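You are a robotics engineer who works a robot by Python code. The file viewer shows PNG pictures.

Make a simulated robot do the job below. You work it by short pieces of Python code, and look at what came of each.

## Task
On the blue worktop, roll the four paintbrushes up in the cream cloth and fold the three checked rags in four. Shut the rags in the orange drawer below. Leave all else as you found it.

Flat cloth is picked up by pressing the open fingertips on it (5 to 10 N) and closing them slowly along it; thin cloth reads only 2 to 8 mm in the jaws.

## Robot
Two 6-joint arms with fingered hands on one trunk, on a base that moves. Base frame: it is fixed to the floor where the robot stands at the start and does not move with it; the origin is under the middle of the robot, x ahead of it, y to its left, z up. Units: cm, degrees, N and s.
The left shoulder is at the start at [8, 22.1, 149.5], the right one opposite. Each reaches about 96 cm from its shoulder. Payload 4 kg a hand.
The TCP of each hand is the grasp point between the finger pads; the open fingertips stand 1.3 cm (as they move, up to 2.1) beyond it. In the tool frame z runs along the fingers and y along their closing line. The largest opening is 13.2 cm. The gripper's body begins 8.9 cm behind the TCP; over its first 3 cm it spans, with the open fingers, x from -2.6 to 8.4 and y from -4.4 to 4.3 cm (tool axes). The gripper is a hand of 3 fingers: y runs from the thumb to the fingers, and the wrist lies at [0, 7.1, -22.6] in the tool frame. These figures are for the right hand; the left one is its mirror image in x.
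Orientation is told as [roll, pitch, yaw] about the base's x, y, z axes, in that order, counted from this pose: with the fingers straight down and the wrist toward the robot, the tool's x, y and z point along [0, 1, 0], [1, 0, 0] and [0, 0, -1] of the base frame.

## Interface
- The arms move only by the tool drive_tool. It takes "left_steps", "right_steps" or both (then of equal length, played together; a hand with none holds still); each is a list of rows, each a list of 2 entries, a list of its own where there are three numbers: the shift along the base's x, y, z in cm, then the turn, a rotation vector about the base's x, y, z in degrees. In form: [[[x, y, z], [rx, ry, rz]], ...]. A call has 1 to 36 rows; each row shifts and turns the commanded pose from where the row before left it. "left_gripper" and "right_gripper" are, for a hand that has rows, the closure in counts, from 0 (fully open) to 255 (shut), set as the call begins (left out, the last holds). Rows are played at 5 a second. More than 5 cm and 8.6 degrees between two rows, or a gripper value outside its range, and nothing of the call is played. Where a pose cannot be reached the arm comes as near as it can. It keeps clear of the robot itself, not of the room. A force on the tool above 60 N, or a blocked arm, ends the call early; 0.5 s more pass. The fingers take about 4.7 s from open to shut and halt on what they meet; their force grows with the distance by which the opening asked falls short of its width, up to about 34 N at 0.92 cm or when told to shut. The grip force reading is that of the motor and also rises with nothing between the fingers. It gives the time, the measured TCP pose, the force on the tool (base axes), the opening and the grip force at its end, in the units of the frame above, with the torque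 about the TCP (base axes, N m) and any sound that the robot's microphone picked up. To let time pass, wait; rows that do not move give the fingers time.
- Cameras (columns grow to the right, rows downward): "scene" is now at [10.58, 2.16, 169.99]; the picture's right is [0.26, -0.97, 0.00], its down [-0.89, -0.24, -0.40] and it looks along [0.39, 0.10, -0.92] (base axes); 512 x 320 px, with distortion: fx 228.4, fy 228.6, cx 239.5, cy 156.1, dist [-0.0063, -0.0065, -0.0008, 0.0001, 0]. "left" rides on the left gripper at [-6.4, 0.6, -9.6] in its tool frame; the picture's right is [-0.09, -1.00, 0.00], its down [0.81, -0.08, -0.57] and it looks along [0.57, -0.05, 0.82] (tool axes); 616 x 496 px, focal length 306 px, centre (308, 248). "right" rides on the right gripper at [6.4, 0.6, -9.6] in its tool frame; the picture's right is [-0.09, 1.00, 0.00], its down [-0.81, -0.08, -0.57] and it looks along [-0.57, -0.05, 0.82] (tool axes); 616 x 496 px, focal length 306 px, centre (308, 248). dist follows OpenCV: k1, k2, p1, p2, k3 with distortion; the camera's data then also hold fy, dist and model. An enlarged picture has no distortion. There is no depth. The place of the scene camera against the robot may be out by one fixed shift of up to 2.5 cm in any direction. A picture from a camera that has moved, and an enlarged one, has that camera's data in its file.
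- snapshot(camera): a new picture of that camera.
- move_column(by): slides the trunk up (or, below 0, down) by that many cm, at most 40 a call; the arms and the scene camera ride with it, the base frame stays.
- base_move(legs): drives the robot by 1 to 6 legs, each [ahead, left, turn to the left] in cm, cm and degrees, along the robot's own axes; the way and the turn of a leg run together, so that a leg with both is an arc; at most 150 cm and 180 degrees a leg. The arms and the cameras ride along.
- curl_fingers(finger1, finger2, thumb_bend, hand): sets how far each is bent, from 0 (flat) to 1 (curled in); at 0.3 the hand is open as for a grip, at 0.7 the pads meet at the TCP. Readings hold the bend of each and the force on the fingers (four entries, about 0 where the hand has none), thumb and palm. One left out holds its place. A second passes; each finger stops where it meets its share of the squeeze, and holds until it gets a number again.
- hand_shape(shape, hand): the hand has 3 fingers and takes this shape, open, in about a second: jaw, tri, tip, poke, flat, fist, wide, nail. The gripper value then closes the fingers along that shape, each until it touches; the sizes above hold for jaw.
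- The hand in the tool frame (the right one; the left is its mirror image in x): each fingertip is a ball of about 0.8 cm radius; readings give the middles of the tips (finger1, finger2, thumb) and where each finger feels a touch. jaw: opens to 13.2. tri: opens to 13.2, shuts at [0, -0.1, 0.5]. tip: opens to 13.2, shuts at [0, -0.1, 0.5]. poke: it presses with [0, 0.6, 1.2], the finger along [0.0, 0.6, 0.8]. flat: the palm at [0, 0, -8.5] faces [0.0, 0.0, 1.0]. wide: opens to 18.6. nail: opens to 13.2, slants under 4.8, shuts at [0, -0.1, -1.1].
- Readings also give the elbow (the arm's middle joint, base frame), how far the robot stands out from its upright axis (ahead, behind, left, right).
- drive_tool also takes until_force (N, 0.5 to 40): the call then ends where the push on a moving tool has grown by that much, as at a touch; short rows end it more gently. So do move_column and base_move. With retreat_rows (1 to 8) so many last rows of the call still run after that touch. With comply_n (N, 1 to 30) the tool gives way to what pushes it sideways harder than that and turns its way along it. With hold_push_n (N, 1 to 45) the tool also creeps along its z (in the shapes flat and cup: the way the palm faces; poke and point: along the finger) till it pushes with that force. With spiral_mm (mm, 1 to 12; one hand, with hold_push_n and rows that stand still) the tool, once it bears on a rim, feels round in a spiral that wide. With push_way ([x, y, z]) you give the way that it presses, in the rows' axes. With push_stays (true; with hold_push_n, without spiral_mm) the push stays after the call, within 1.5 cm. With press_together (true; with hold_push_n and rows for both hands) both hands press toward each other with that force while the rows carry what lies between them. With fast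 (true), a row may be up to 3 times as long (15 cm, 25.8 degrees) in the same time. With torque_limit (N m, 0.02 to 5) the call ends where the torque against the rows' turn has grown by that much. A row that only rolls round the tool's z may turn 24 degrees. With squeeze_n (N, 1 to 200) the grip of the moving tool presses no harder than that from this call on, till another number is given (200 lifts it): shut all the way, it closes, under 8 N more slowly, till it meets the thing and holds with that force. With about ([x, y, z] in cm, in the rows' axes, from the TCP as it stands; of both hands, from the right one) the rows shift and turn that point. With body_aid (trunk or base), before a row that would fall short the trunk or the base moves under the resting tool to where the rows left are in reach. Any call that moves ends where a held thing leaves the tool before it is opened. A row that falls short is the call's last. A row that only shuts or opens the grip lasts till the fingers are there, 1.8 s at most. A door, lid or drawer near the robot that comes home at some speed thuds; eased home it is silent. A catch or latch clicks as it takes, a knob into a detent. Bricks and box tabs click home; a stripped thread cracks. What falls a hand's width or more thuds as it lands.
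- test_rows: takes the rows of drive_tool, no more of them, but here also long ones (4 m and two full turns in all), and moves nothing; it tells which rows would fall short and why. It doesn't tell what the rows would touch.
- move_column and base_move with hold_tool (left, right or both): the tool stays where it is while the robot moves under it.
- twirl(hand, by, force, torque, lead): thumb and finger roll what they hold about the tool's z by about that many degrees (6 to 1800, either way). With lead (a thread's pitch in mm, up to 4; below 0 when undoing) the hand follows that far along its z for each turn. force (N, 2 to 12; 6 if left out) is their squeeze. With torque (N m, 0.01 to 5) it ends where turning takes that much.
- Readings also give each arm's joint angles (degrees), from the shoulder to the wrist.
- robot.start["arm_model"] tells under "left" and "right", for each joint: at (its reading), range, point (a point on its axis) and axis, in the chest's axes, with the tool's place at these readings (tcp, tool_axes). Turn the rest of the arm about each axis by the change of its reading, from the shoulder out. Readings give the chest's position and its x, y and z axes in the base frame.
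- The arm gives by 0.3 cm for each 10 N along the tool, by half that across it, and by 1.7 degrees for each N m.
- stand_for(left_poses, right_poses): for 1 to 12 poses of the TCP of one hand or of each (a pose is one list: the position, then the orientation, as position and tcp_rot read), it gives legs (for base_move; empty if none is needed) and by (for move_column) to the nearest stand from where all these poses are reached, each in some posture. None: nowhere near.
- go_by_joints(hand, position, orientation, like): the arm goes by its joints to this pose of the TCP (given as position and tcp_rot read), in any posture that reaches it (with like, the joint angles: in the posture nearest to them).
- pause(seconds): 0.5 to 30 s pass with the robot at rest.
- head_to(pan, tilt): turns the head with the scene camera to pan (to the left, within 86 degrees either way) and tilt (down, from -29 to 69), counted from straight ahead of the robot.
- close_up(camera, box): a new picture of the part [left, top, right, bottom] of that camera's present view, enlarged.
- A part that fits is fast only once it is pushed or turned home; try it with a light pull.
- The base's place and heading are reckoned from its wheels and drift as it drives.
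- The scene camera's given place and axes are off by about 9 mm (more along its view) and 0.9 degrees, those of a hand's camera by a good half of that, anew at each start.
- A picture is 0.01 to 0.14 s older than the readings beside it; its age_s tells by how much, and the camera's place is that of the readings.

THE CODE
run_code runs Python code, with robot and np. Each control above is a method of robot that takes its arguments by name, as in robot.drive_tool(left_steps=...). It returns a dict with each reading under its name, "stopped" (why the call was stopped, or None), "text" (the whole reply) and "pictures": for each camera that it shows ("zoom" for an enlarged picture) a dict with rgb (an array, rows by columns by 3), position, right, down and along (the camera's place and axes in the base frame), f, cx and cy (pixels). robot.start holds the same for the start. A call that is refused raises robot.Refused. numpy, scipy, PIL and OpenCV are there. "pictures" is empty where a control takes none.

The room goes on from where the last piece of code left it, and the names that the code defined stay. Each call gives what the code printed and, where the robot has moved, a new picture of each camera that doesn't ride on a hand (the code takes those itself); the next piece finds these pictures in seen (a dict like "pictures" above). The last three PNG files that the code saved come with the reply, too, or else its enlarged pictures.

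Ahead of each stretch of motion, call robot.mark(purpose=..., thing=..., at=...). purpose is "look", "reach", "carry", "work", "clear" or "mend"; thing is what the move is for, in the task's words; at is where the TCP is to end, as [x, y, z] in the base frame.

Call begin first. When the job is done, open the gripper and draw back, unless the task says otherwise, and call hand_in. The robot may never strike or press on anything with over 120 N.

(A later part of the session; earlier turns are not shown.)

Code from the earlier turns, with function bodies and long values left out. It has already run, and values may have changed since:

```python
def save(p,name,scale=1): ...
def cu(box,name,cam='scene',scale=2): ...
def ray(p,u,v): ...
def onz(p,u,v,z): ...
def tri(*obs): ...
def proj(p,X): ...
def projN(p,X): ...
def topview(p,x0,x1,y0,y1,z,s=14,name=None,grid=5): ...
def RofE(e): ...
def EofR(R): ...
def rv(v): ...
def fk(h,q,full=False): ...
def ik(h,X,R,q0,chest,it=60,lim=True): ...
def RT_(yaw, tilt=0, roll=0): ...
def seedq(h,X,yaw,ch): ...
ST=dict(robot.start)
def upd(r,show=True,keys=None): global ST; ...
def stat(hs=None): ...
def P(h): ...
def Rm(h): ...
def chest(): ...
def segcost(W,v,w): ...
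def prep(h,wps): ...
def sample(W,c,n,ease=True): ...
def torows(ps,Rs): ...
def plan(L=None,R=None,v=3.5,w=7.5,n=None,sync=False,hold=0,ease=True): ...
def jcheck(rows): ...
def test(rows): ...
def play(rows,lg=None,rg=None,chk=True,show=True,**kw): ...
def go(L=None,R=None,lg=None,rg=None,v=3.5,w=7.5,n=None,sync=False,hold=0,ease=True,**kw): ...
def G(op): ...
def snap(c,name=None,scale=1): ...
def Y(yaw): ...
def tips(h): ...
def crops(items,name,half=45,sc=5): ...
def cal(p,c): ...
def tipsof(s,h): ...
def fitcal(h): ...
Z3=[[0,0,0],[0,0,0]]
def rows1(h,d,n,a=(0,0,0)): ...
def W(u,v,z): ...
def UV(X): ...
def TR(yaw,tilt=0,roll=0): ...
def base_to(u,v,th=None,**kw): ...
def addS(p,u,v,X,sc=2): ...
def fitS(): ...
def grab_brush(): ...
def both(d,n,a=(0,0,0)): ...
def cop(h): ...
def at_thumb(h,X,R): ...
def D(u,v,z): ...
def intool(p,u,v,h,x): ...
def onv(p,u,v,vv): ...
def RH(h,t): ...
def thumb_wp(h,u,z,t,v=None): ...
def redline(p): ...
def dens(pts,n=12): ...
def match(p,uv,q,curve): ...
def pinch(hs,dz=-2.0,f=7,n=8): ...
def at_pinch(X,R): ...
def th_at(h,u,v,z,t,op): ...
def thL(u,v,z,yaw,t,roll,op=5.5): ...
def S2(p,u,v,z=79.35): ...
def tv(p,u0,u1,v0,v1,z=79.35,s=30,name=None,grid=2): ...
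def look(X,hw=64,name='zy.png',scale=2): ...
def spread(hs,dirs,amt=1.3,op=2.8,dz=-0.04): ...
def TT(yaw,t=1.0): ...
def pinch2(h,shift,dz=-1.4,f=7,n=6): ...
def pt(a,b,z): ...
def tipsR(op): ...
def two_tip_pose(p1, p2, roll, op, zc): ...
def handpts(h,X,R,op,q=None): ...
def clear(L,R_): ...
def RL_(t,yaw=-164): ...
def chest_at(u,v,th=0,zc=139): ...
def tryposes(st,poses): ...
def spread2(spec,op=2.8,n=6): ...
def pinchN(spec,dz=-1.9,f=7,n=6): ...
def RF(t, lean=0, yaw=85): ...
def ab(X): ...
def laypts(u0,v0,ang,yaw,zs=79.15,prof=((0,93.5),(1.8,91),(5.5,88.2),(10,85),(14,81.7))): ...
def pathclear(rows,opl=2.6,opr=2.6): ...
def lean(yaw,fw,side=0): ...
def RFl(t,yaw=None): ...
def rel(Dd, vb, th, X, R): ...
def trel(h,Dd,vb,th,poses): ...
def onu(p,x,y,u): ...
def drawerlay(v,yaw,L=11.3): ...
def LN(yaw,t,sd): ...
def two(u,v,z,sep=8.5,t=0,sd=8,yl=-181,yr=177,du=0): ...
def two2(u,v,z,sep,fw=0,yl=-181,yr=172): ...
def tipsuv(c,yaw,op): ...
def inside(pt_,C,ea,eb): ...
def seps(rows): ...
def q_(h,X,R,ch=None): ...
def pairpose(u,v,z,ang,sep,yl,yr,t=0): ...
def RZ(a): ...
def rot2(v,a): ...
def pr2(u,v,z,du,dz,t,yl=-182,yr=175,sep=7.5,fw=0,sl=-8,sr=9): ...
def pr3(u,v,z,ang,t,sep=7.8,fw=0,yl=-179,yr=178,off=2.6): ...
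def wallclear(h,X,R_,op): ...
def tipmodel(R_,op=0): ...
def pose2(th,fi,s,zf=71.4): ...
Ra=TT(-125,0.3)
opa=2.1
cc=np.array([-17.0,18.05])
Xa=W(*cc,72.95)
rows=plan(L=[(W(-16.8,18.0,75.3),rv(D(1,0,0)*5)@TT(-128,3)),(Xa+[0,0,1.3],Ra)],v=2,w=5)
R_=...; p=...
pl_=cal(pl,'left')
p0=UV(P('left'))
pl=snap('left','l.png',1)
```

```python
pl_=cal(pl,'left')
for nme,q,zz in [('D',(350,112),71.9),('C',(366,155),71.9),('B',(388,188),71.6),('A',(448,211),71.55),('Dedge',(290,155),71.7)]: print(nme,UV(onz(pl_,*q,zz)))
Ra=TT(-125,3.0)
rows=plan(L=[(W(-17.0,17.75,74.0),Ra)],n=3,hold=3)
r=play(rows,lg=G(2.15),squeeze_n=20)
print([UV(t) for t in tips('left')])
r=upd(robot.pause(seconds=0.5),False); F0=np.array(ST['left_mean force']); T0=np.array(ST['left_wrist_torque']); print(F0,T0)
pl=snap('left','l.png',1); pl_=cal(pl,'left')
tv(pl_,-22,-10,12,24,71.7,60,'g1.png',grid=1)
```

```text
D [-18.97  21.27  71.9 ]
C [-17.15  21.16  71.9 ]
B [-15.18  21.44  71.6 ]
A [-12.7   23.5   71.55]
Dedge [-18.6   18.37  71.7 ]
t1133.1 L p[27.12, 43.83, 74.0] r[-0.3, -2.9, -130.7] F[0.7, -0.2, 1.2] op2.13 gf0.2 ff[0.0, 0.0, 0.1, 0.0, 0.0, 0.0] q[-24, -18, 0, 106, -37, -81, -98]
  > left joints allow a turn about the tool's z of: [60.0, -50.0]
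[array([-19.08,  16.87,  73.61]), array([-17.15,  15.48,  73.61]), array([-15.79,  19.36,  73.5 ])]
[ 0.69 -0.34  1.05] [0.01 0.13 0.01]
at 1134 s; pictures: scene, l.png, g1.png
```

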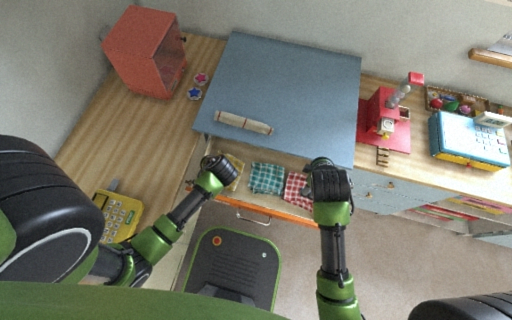

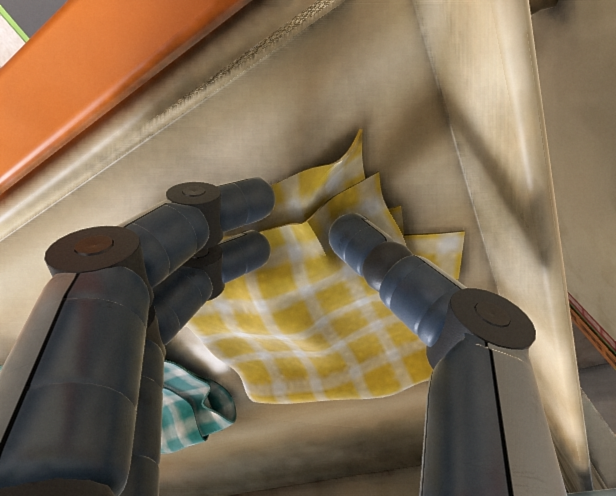

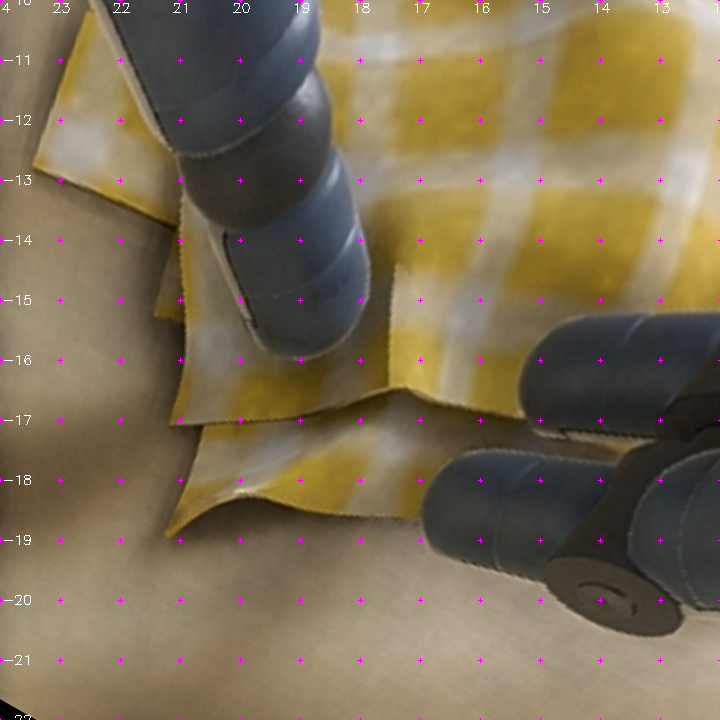

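```python
def bias():
    upd(robot.pause(seconds=0.5),False); return np.array(ST['left_mean force']),np.array(ST['left_wrist_torque'])
def cop2(F0,T0):
    F=np.array(ST['left_mean force'])-F0; T=(np.array(ST['left_wrist_torque'])-T0)*100
    c=np.array([-(T[1]+1.3*F[0])/F[2],(T[0]-1.3*F[1])/F[2],0]); ct=Rm('left').T@c
    return F.round(1),ct[:2].round(2)
Ra=TT(-128,-2.0); cc=np.array([-16.98,18.1]); print(tipsuv(cc,-128,2.9),wallclear('left',W(*cc,73.0),Ra,2.9))
r=play(plan(L=[(W(*cc,73.9),Ra)],n=2,hold=2),lg=G(2.9))
F0=np.array(ST['left_mean force']); T0=np.array(ST['left_wrist_torque']); print(F0,T0,[UV(t) for t in tips('left')])
r=play(rows1('left',[0,0,-1.3],4),until_force=4,chk=False,show=False)
r=play({'left':[Z3]*4},hold_push_n=7,chk=False)
print(cop2(F0,T0),[UV(t) for t in tips('left')],ST['left_finger forces'])
pl=snap('left','l.png',1)
```

```text
[array([-17.42,  15.59]), array([-19.31,  17.07]), array([-15.59,  19.87])] ('front', (np.float64(0.2), 7), 'panel', (np.float64(1.0), 7), 'left', (np.float64(0.8), 12), 'top', (np.float64(12.0), 12), array([-27., -19.,   0., 103., -42., -78., -95.]))
t1134.5 L p[27.21, 44.21, 73.93] r[0.2, 1.9, -133.3] F[0.1, -0.5, 1.2] op2.81 gf0.1 ff[0.0, 0.1, 0.1, 0.0, 0.0, 0.0] q[-27, -20, 0, 106, -42, -80, -95]
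  > left joints allow a turn about the tool's z of: [60.0, -60.0]
[ 0.22 -0.48  1.06] [0.04 0.01 0.04] [array([-19.27,  17.12,  73.38]), array([-17.29,  15.62,  73.36]), array([-15.49,  20.04,  73.66])]
STOPPED: stopped in row 4 (left hand): the force on the tool changed by as much as was asked; the commanded pose now lies on the row's line, as far along as the tool got
  > left joints allow a turn about the tool's z of: [60.0, -60.0]
  > stopped in row 4 (left hand): the force on the tool changed by as much as was asked; the commanded pose now lies on the row's line, as far along as the tool got
t1137.0 L p[27.19, 44.19, 73.0] r[0.4, 1.9, -133.4] F[0.7, -1.0, 7.0] op2.88 gf0.0 ff[0.1, 0.0, 0.0, 0.0, 0.1, 0.0] q[-27, -19, 0, 104, -42, -78, -94]
  > left joints allow a turn about the tool's z of: [60.0, -60.0]
(array([ 0.5, -0.5,  4. ]), array([0.61, 1.96])) [array([-19.29,  17.1 ,  72.45]), array([-17.31,  15.59,  72.44]), array([-15.51,  20.02,  72.73])] [0.1, 0.0, 0.0, 0.0, 0.1, 0.0]
at 1137 s; pictures: scene, l.png
```

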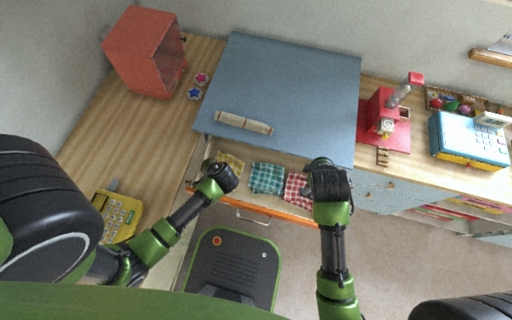

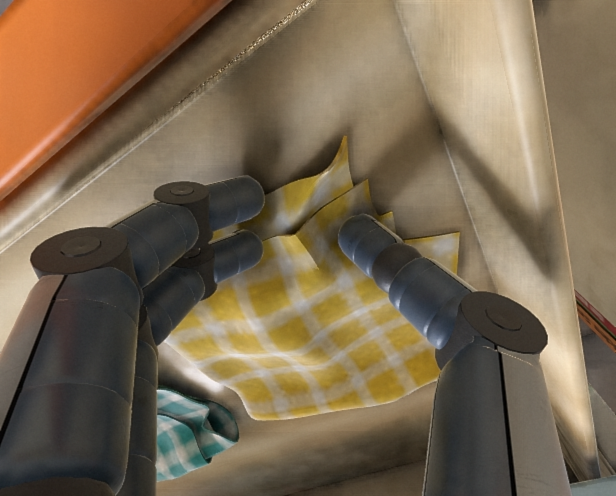

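```python
from scipy.spatial.transform import Rotation as Rot
dR=Rot.from_matrix(TT(-128,-0.8)@Ra.T).as_rotvec(degrees=True)
r=play({'left':[[[0,0,0],list(dR/2)]]*2+[Z3]*6},lg=255,hold_push_n=8,squeeze_n=7,chk=False)
pl=snap('left','l.png',1)
play({'left':[Z3]*1},lg=255,squeeze_n=18,chk=False)
p0=UV(P('left')); print(p0)
r=go(L=[(W(p0[0]+0.4,p0[1]+0.1,74.6),Rm('left'))],n=3)
pl=snap('left','l2.png',1)
```

```text
t1139.1 L p[27.22, 44.17, 73.04] r[0.6, 1.1, -133.3] F[-0.4, -0.4, 8.4] op0.0 gf7.4 ff[0.0, 0.0, 0.0, 0.1, 0.1, 0.1] q[-26, -19, 0, 104, -41, -78, -95]
  > left joints allow a turn about the tool's z of: [60.0, -60.0]
t1139.7 L p[27.25, 44.2, 73.0] r[0.5, 1.1, -133.3] F[0.5, -0.5, 7.2] op0.0 gf17.4 ff[0.1, 0.0, 0.1, 0.1, 0.1, 0.1] q[-26, -19, 0, 104, -41, -78, -95]
  > left joints allow a turn about the tool's z of: [60.0, -60.0]
[-16.9   18.12  73.  ]
t1140.7 L p[27.57, 44.35, 74.31] r[0.4, 0.9, -133.3] F[-0.2, 0.0, 0.7] op0.0 gf18.1 ff[0.1, 0.1, 0.0, 0.1, 0.0, 0.0] q[-25, -19, 0, 106, -40, -79, -97]
  > left joints allow a turn about the tool's z of: [50.0, -60.0]
at 1141 s; pictures: scene, l.png, l2.png
```

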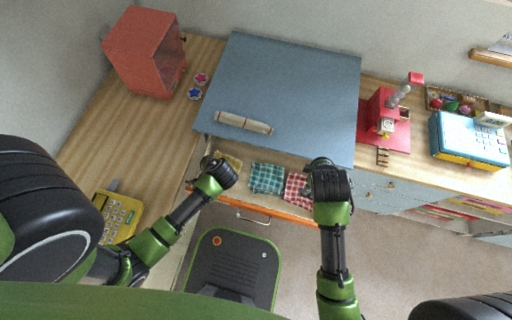

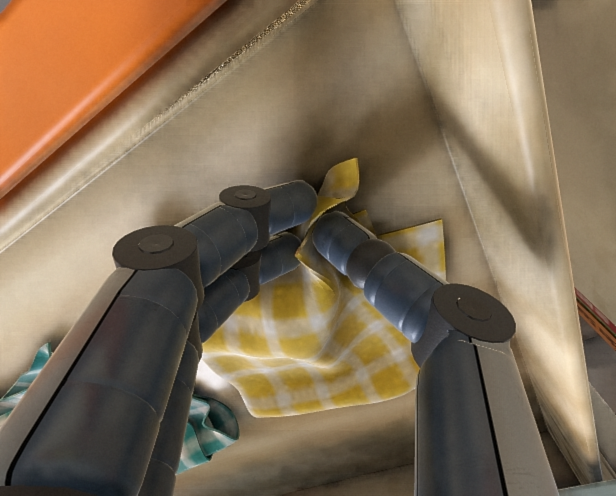

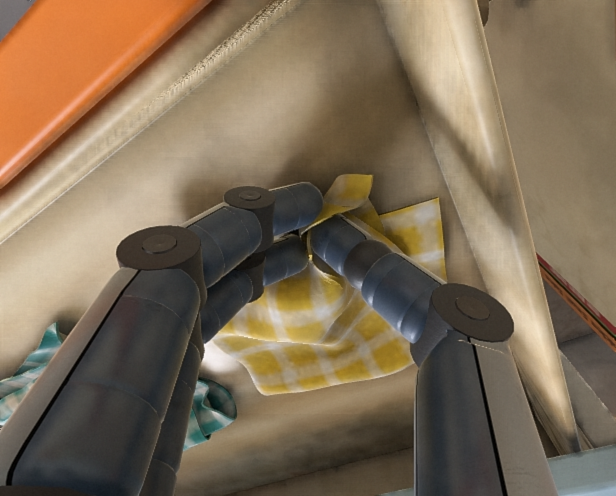

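```python
robot.mark(purpose='work',thing='yellow checked rag',at=list(map(float,W(-14,19.8,74.2))))
rows=plan(L=[(W(-15.6,18.5,76.6),TT(-130,-1)),(W(-13.6,19,78.8),TT(-134,-1)),(W(-11.8,19.4,79.8),TT(-137,-1))],v=1.5,w=5); jcheck(rows)
r=play(rows)
pl=snap('left','l.png',1); prr=snap('right','r.png',1)
z=look(W(-12,15,73),32,'g0.png')
```

```text
jc left 8 min [ -25.  -19.    0.  107.  -40.  -80. -117.] max [-18. -15.   0. 112. -36. -77. -99.] minabsJ6 77.0 err 0.0
t1143.0 L p[32.51, 44.92, 79.84] r[-0.2, 1.0, -143.0] F[0.2, -0.8, 0.9] op0.0 gf18.0 ff[0.0, 0.0, 0.0, 0.1, 0.0, 0.0] q[-19, -15, 0, 112, -36, -77, -117]
  > left joints allow a turn about the tool's z of: [40.0, -60.0]
at 1143 s; pictures: scene, l.png, r.png, g0.png
```

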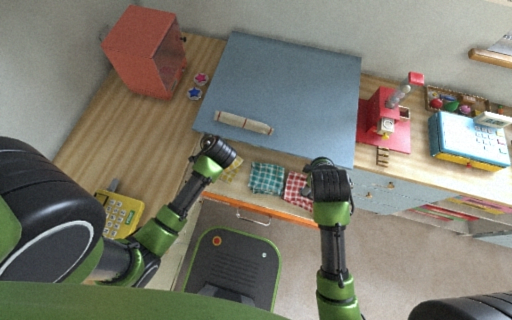

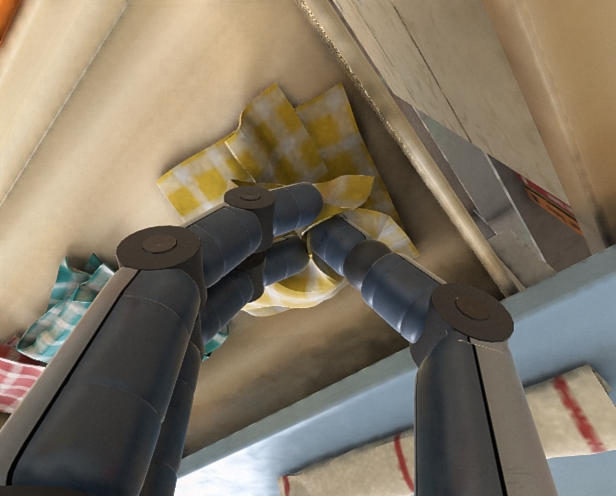

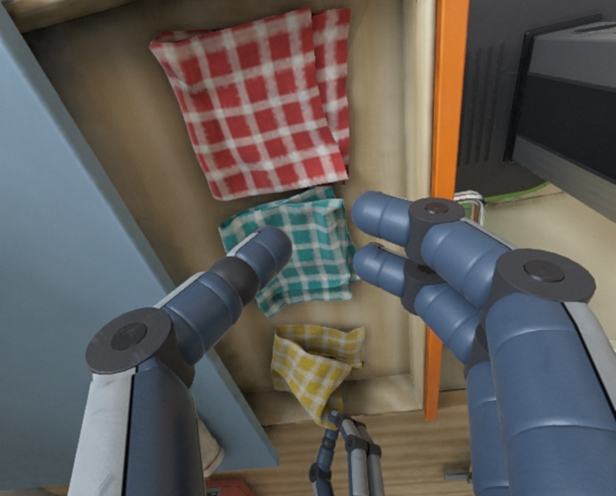

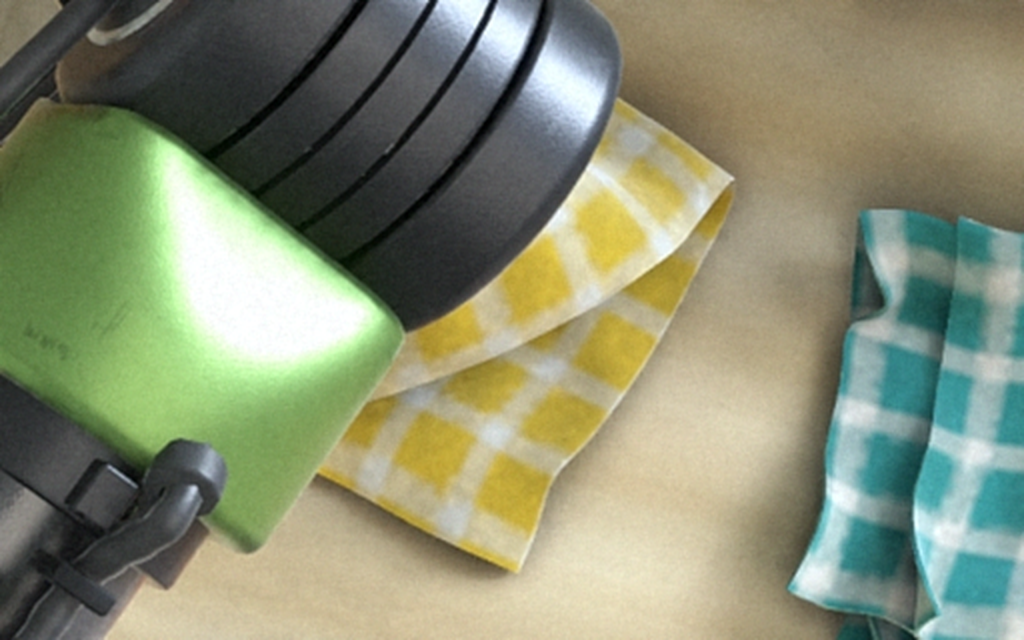

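```python
zr=cu([255,310,385,440],'g2.png','right',2)
zl=cu([140,60,440,330],'g0.png','left',2)
pl_=cal(pl,'left'); pz=cal(z,'scene')
tv(pl_,-22,-1,4,26,71.7,42,'g1.png')
```

```text
at 1143 s; pictures: g2.png, g0.png, g1.png
```

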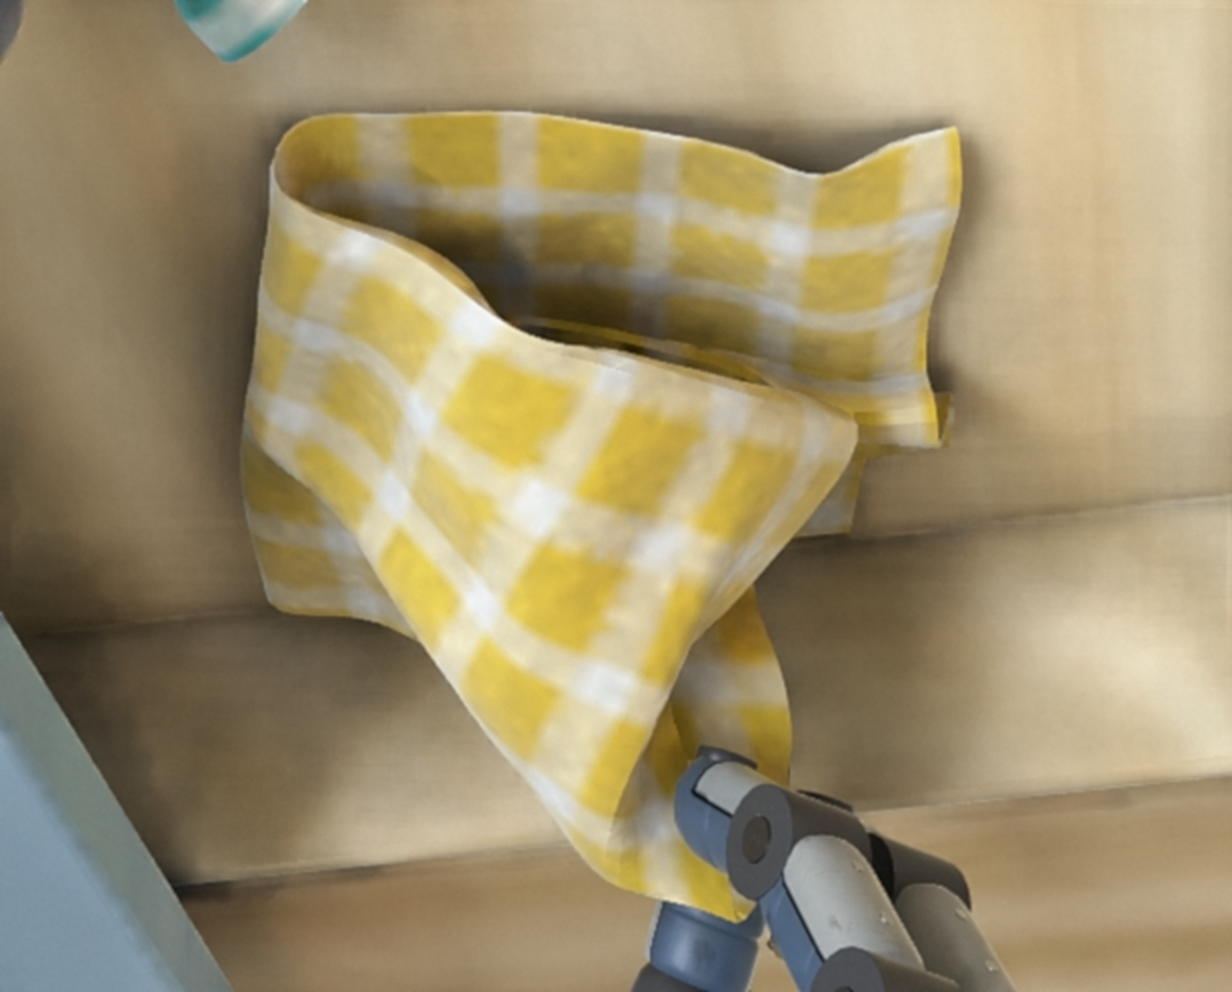

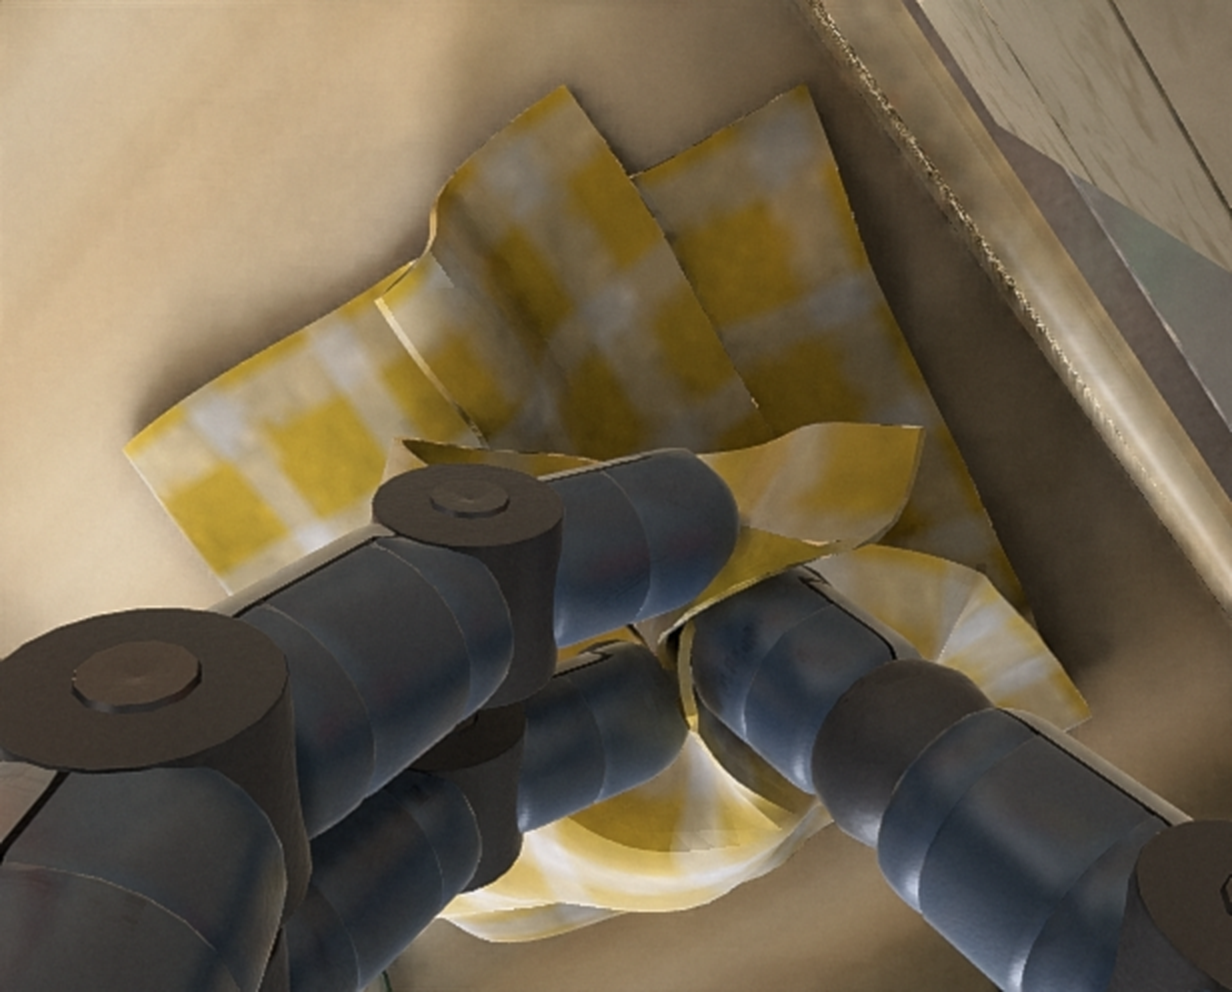

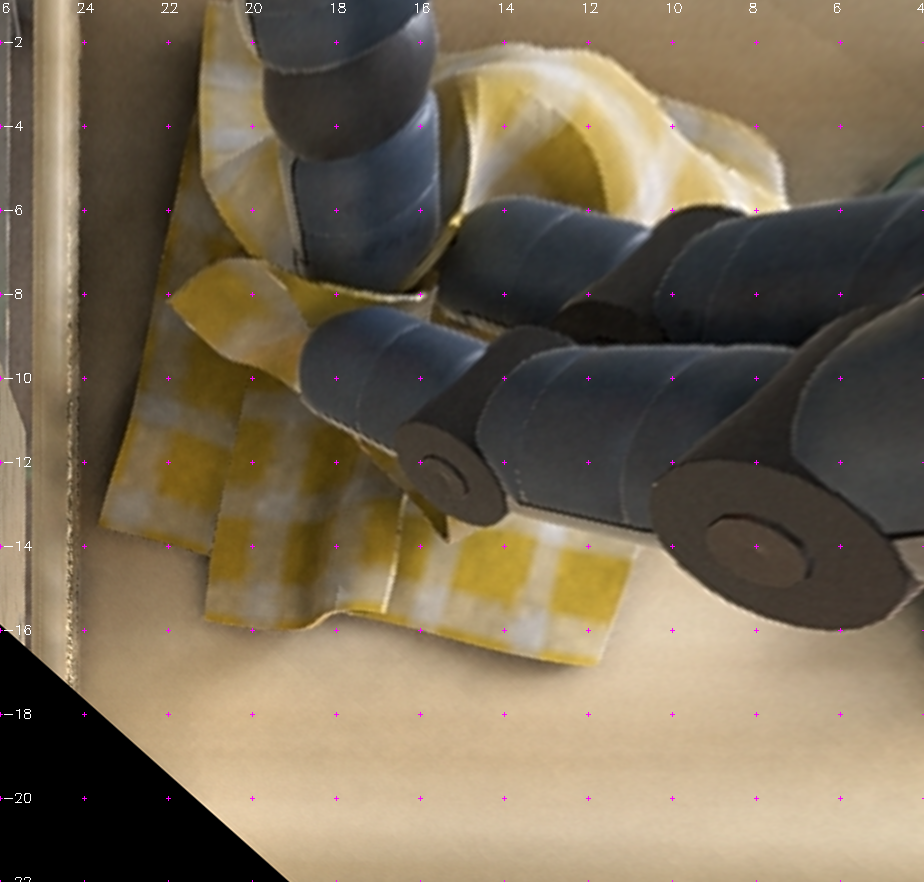

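```python
zl_=cal(zl,'left'); zr_=cal(zr,'right')
for nme,a,b in [('F',(400,438),(857,428)),('E',(125,450),(957,128)),('spineL',(1090,717),(272,606))]:
    X,e=tri((zl_,a[0]/2,a[1]/2),(zr_,b[0]/2,b[1]/2)); print(nme,UV(X),np.round(e,2))
rows=plan(L=[(W(-12.4,17.3,79.4),TT(-136,-1)),(W(-12.9,15.3,78.7),TT(-134,-1))],v=1.3,w=5); jcheck(rows); print(pathclear(rows,0,2.4))
r=play(rows)
zr=cu([255,310,385,440],'g2.png','right',2)
pl=snap('left','l.png',1)
z=look(W(-12,15,73),32,'g0.png')
```

```text
F [-14.2   16.61  74.32] [0.02 0.02]
E [-16.75  11.95  71.91] [0.03 0.03]
spineL [-2.36 21.29 73.53] [0.16 0.16]
  jc left 6 min [ -27.  -15.    0.  109.  -39.  -83. -116.] max [ -19.  -14.    0.  112.  -36.  -78. -107.] minabsJ6 78.0 err 0.0
[18.0, 17.2, 16.4, 15.5, 14.8, 14.4]
t1144.7 L p[30.97, 41.01, 78.74] r[0.1, 1.0, -139.4] F[0.0, 0.1, 1.2] op0.0 gf18.0 ff[0.0, 0.1, 0.0, 0.1, 0.0, 0.0] q[-27, -14, 0, 109, -39, -83, -106]
  > left joints allow a turn about the tool's z of: [50.0, -50.0]
at 1145 s; pictures: scene, g2.png, l.png, g0.png
```

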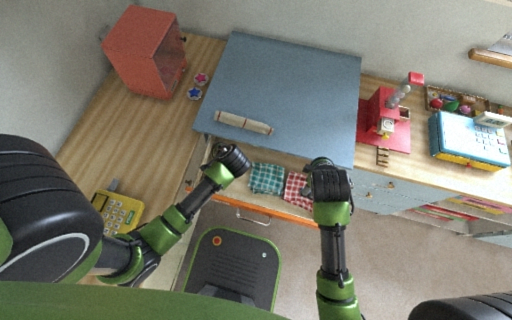

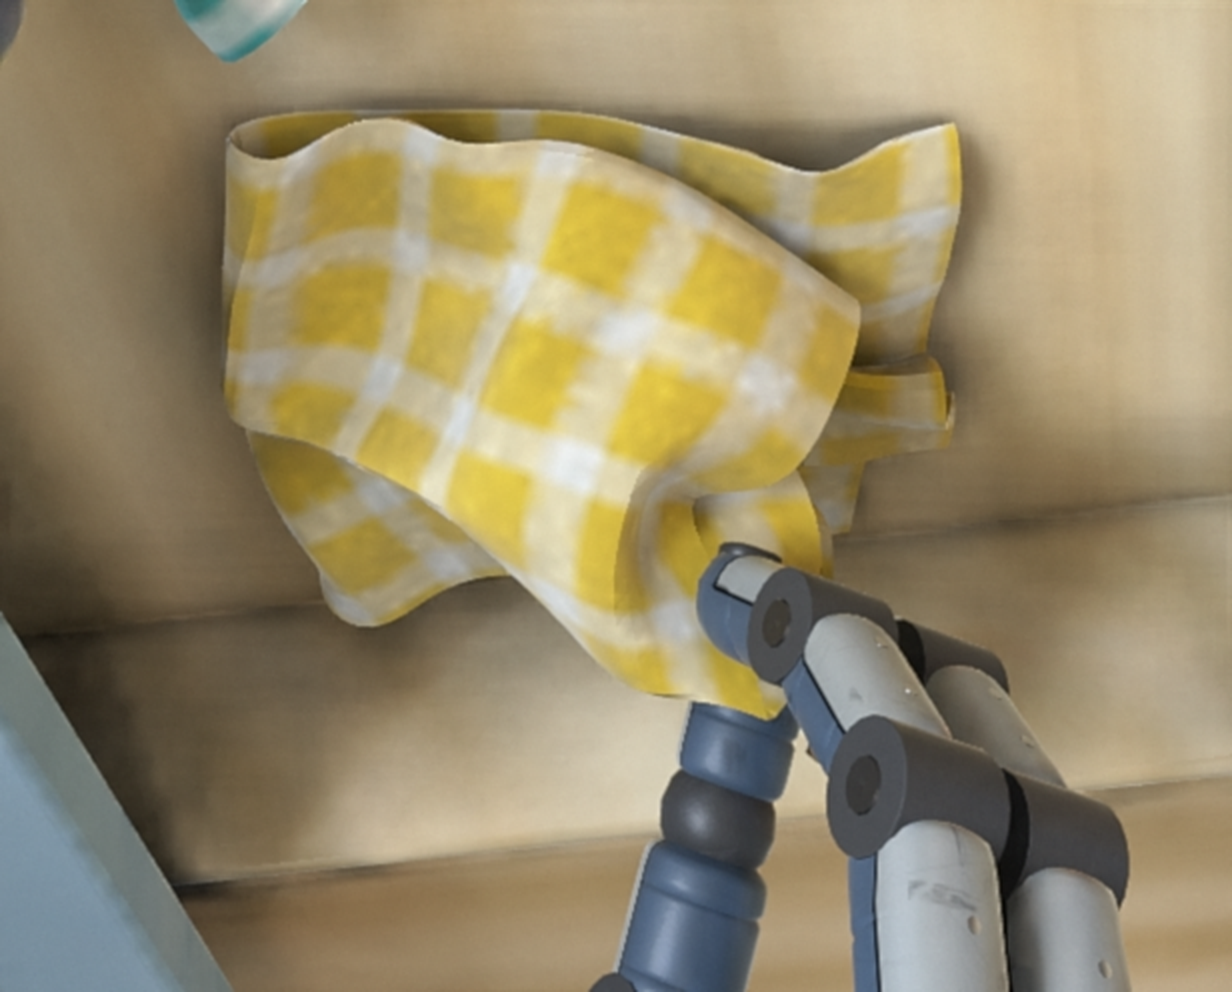

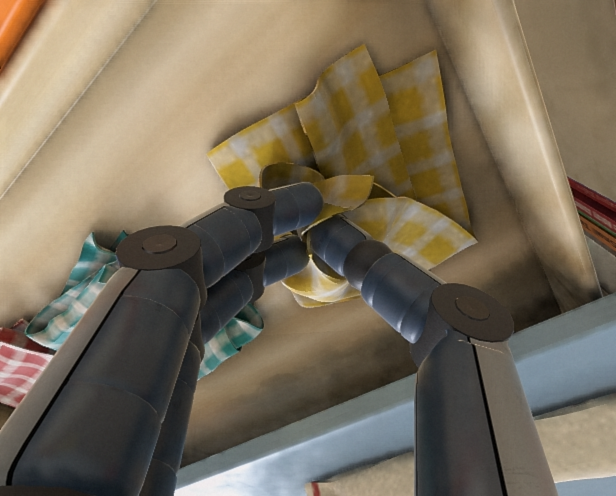

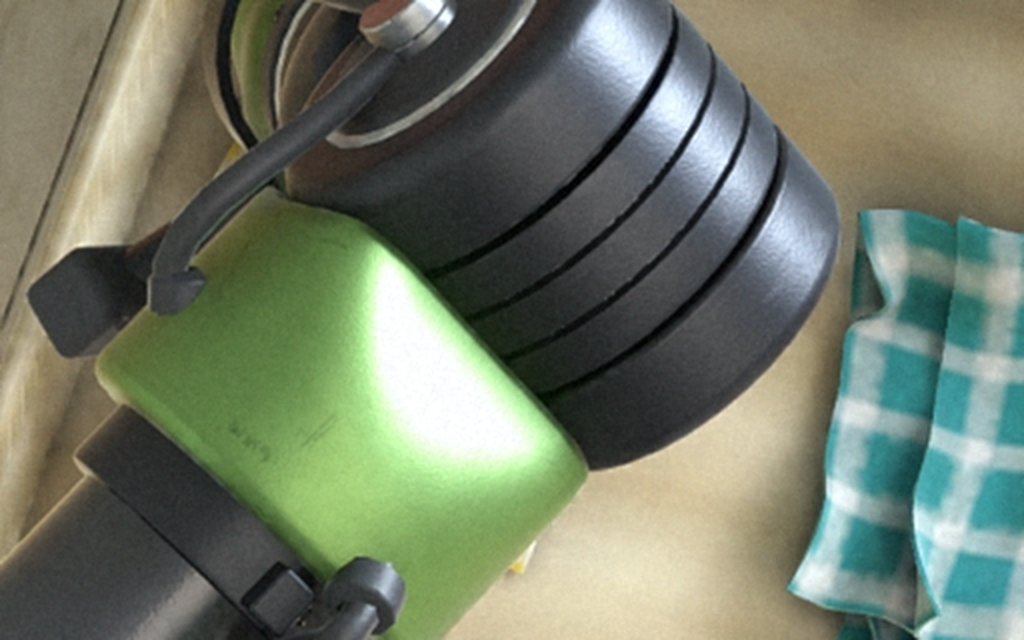

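```python
zr_=cal(zr,'right'); pl_=cal(pl,'left')
X,e=tri((pl_,260,168),(zr_,858/2,305/2)); print('F',UV(X),np.round(e,2))
rows=plan(L=[(W(-14.3,13.2,78.3),TT(-128,3))],n=4); jcheck(rows); print(pathclear(rows,0,2.4))
r=play(rows)
zr=cu([255,310,385,440],'g2.png','right',2)
pl=snap('left','l.png',1)
```

```text
F [-14.66  14.13  73.57] [0.1 0.1]
  jc left 4 min [ -29.  -13.    0.  108.  -38.  -89. -105.] max [ -27.  -12.    0.  109.  -36.  -85. -101.] minabsJ6 85.0 err 0.0
[14.1, 13.7, 13.4, 13.1]
t1146.3 L p[29.36, 39.04, 78.27] r[0.1, -2.9, -133.5] F[0.7, -0.1, 1.2] op0.0 gf17.9 ff[0.0, 0.0, 0.0, 0.0, 0.0, 0.1] q[-30, -13, 0, 108, -37, -89, -100]
  > left joints allow a turn about the tool's z of: [60.0, -40.0]
at 1146 s; pictures: scene, g2.png, l.png
```

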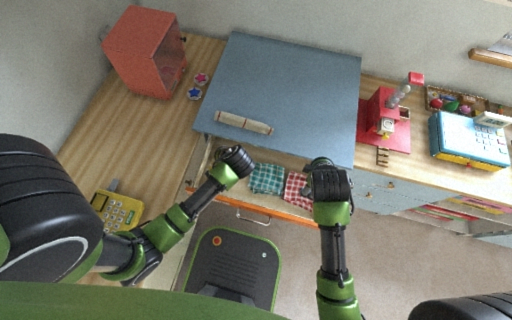

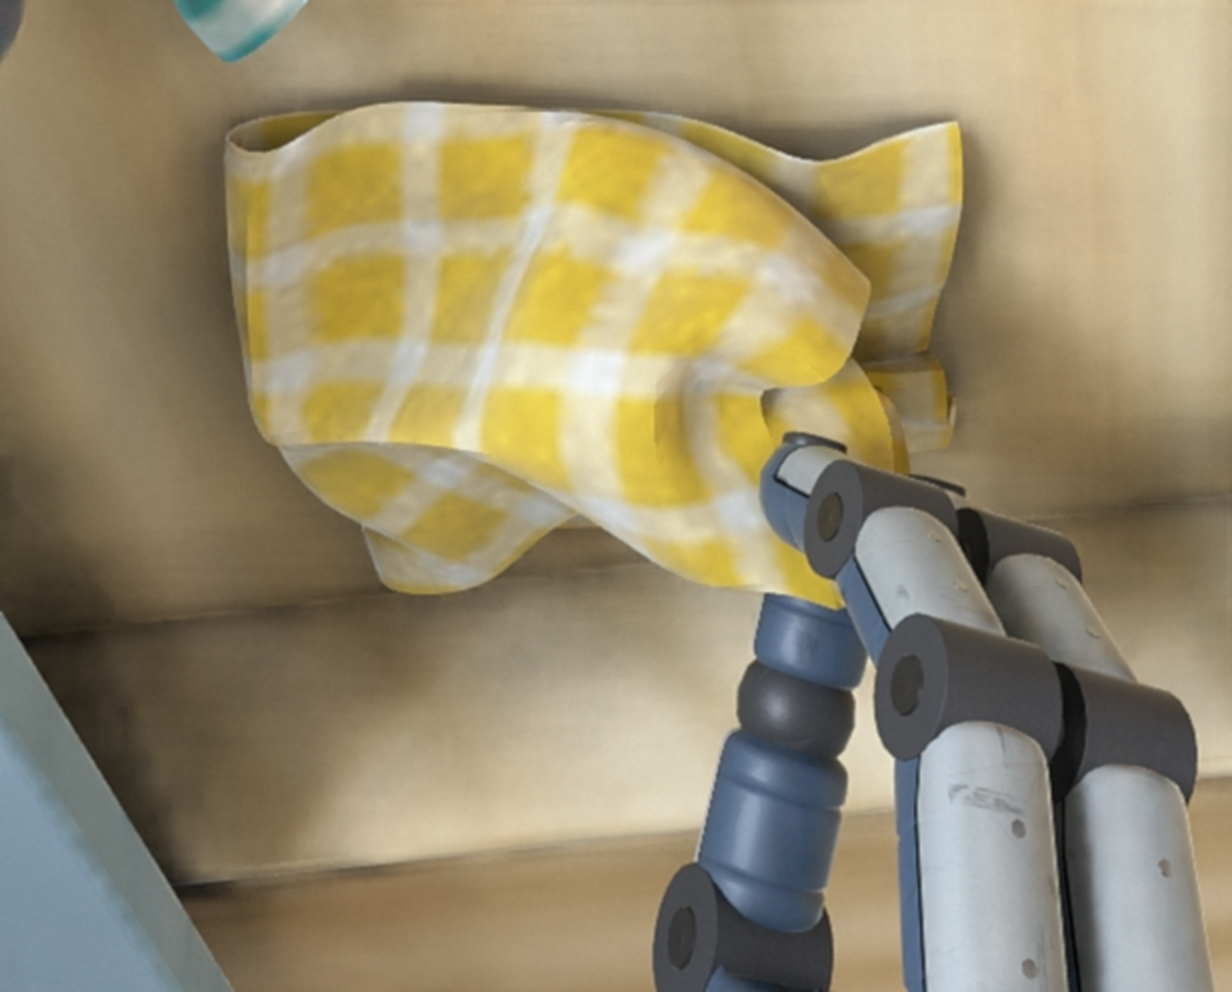

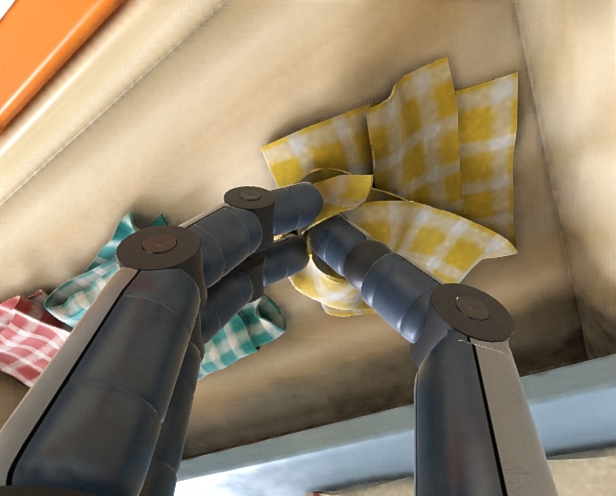

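```python
rows=plan(L=[(W(-14.3,12.6,80.2),TT(-128,5))],n=4); jcheck(rows); print(pathclear(rows,0,2.4))
r=play(rows)
zr=cu([255,310,385,440],'g2.png','right',2)
pl=snap('left','l.png',1)
```

```text
jc left 4 min [ -29.  -12.    0.  109.  -36.  -92. -103.] max [ -28.  -12.    0.  111.  -34.  -90. -101.] minabsJ6 90.0 err 0.0
[13.0, 12.8, 12.7, 12.6]
t1147.6 L p[29.35, 38.51, 80.18] r[0.0, -4.9, -133.5] F[0.0, -0.4, 0.7] op0.0 gf18.2 ff[0.0, 0.0, 0.0, 0.0, 0.0, 0.1] q[-29, -12, 0, 111, -35, -92, -103]
  > left joints allow a turn about the tool's z of: [60.0, -30.0]
at 1148 s; pictures: scene, g2.png, l.png
```

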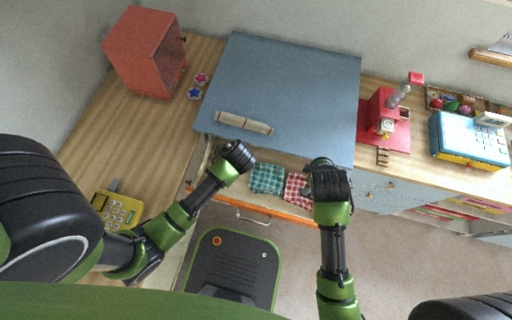

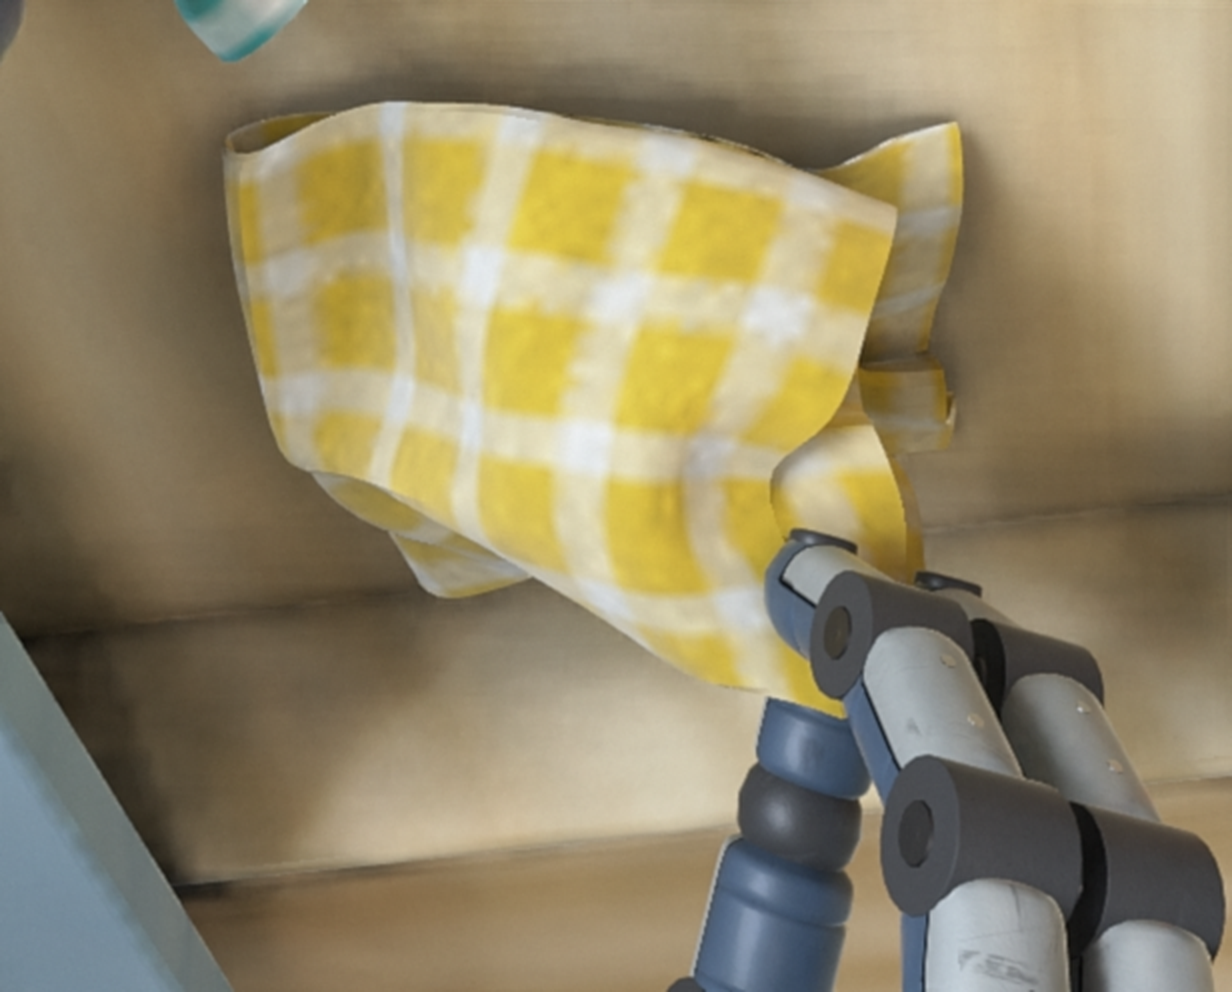

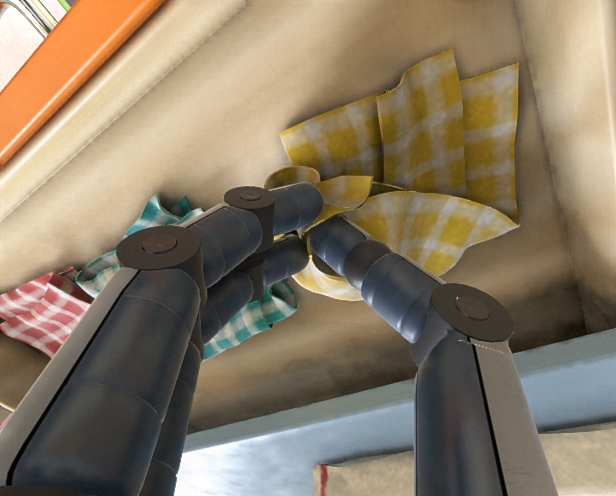

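```python
rows=plan(L=[(W(-15,13.2,78.9),TT(-129,5)),(W(-15,15,77.9),TT(-131,4)),(W(-14.6,16.8,76.6),TT(-133,3))],v=1.2,w=4); jcheck(rows)
r=play(rows)
zr=cu([255,310,385,440],'g2.png','right',2)
pl=snap('left','l.png',1)
```

```text
jc left 7 min [ -28.  -16.    0.  108.  -35.  -91. -108.] max [ -22.  -12.    0.  111.  -34.  -80. -103.] minabsJ6 80.0 err 0.0
t1149.4 L p[29.38, 42.59, 76.62] r[0.0, -3.2, -138.3] F[0.2, -1.0, 1.5] op0.0 gf18.6 ff[0.0, 0.0, 0.0, 0.0, 0.1, 0.1] q[-23, -16, 0, 108, -35, -80, -107]
  > left joints allow a turn about the tool's z of: [50.0, -50.0]
at 1149 s; pictures: scene, g2.png, l.png
```

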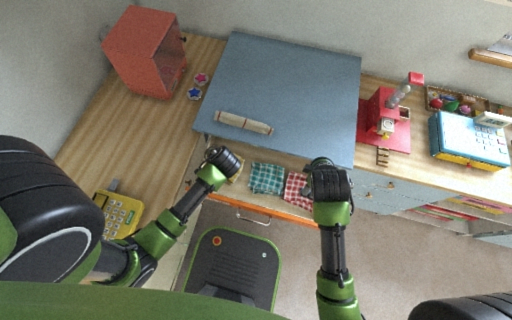

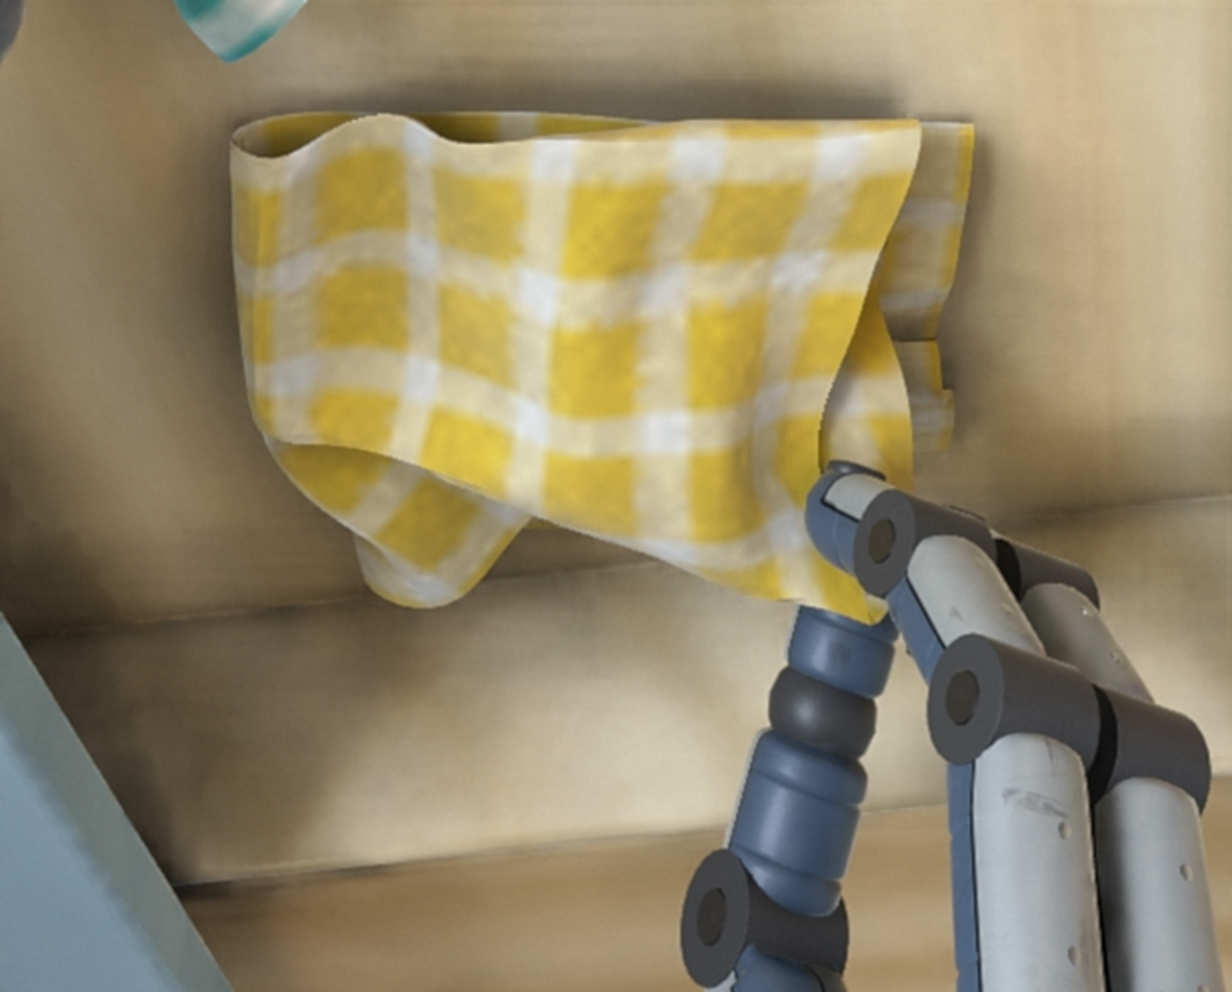

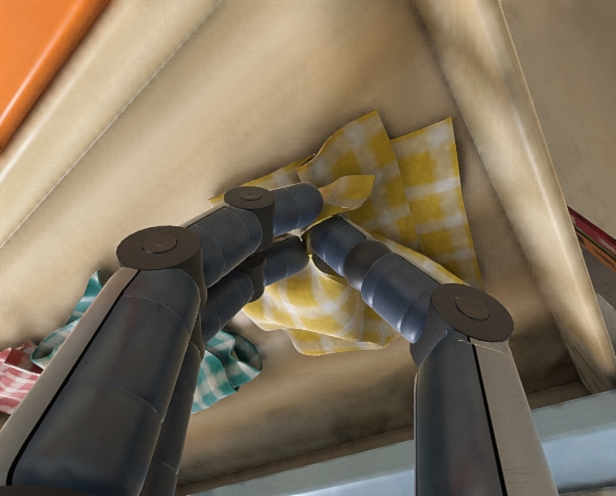

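```python
print(wallclear('left',W(-13.3,19.6,74.1),TT(-137,0),0),wallclear('left',W(-13.1,19.9,74.2),TT(-137,0),2.2))
rows=plan(L=[(W(-13.8,18.5,75.4),TT(-135,1)),(W(-13.3,19.6,74.1),TT(-137,0))],v=1.2,w=4); jcheck(rows)
r=play(rows)
zr=cu([255,310,385,440],'g2.png','right',2)
pl=snap('left','l.png',1); pl_=cal(pl,'left')
tv(pl_,-22,-1,4,26,71.9,42,'g1.png')
```

```text
('front', (np.float64(4.5), 7), 'panel', (np.float64(5.1), 7), 'left', (np.float64(1.1), 12), 'top', (np.float64(8.4), 12), array([ -18.,  -16.,    0.,  104.,  -37.,  -70., -111.])) ('front', (np.float64(4.2), 7), 'panel', (np.float64(4.8), 7), 'left', (np.float64(0.2), 11), 'top', (np.float64(7.6), 12), array([ -17.,  -16.,    0.,  104.,  -36.,  -69., -112.]))
  jc left 6 min [ -22.  -16.    0.  104.  -37.  -79. -111.] max [ -18.  -16.    0.  108.  -35.  -70. -108.] minabsJ6 70.0 err 0.0
t1151.2 L p[30.93, 45.35, 74.09] r[-0.1, 0.0, -142.7] F[0.5, -0.5, 1.8] op0.0 gf18.0 ff[0.0, 0.0, 0.0, 0.1, 0.1, 0.1] q[-18, -17, 0, 104, -37, -70, -111]
  > left joints allow a turn about the tool's z of: [40.0, -70.0]
at 1151 s; pictures: scene, g2.png, l.png, g1.png
```

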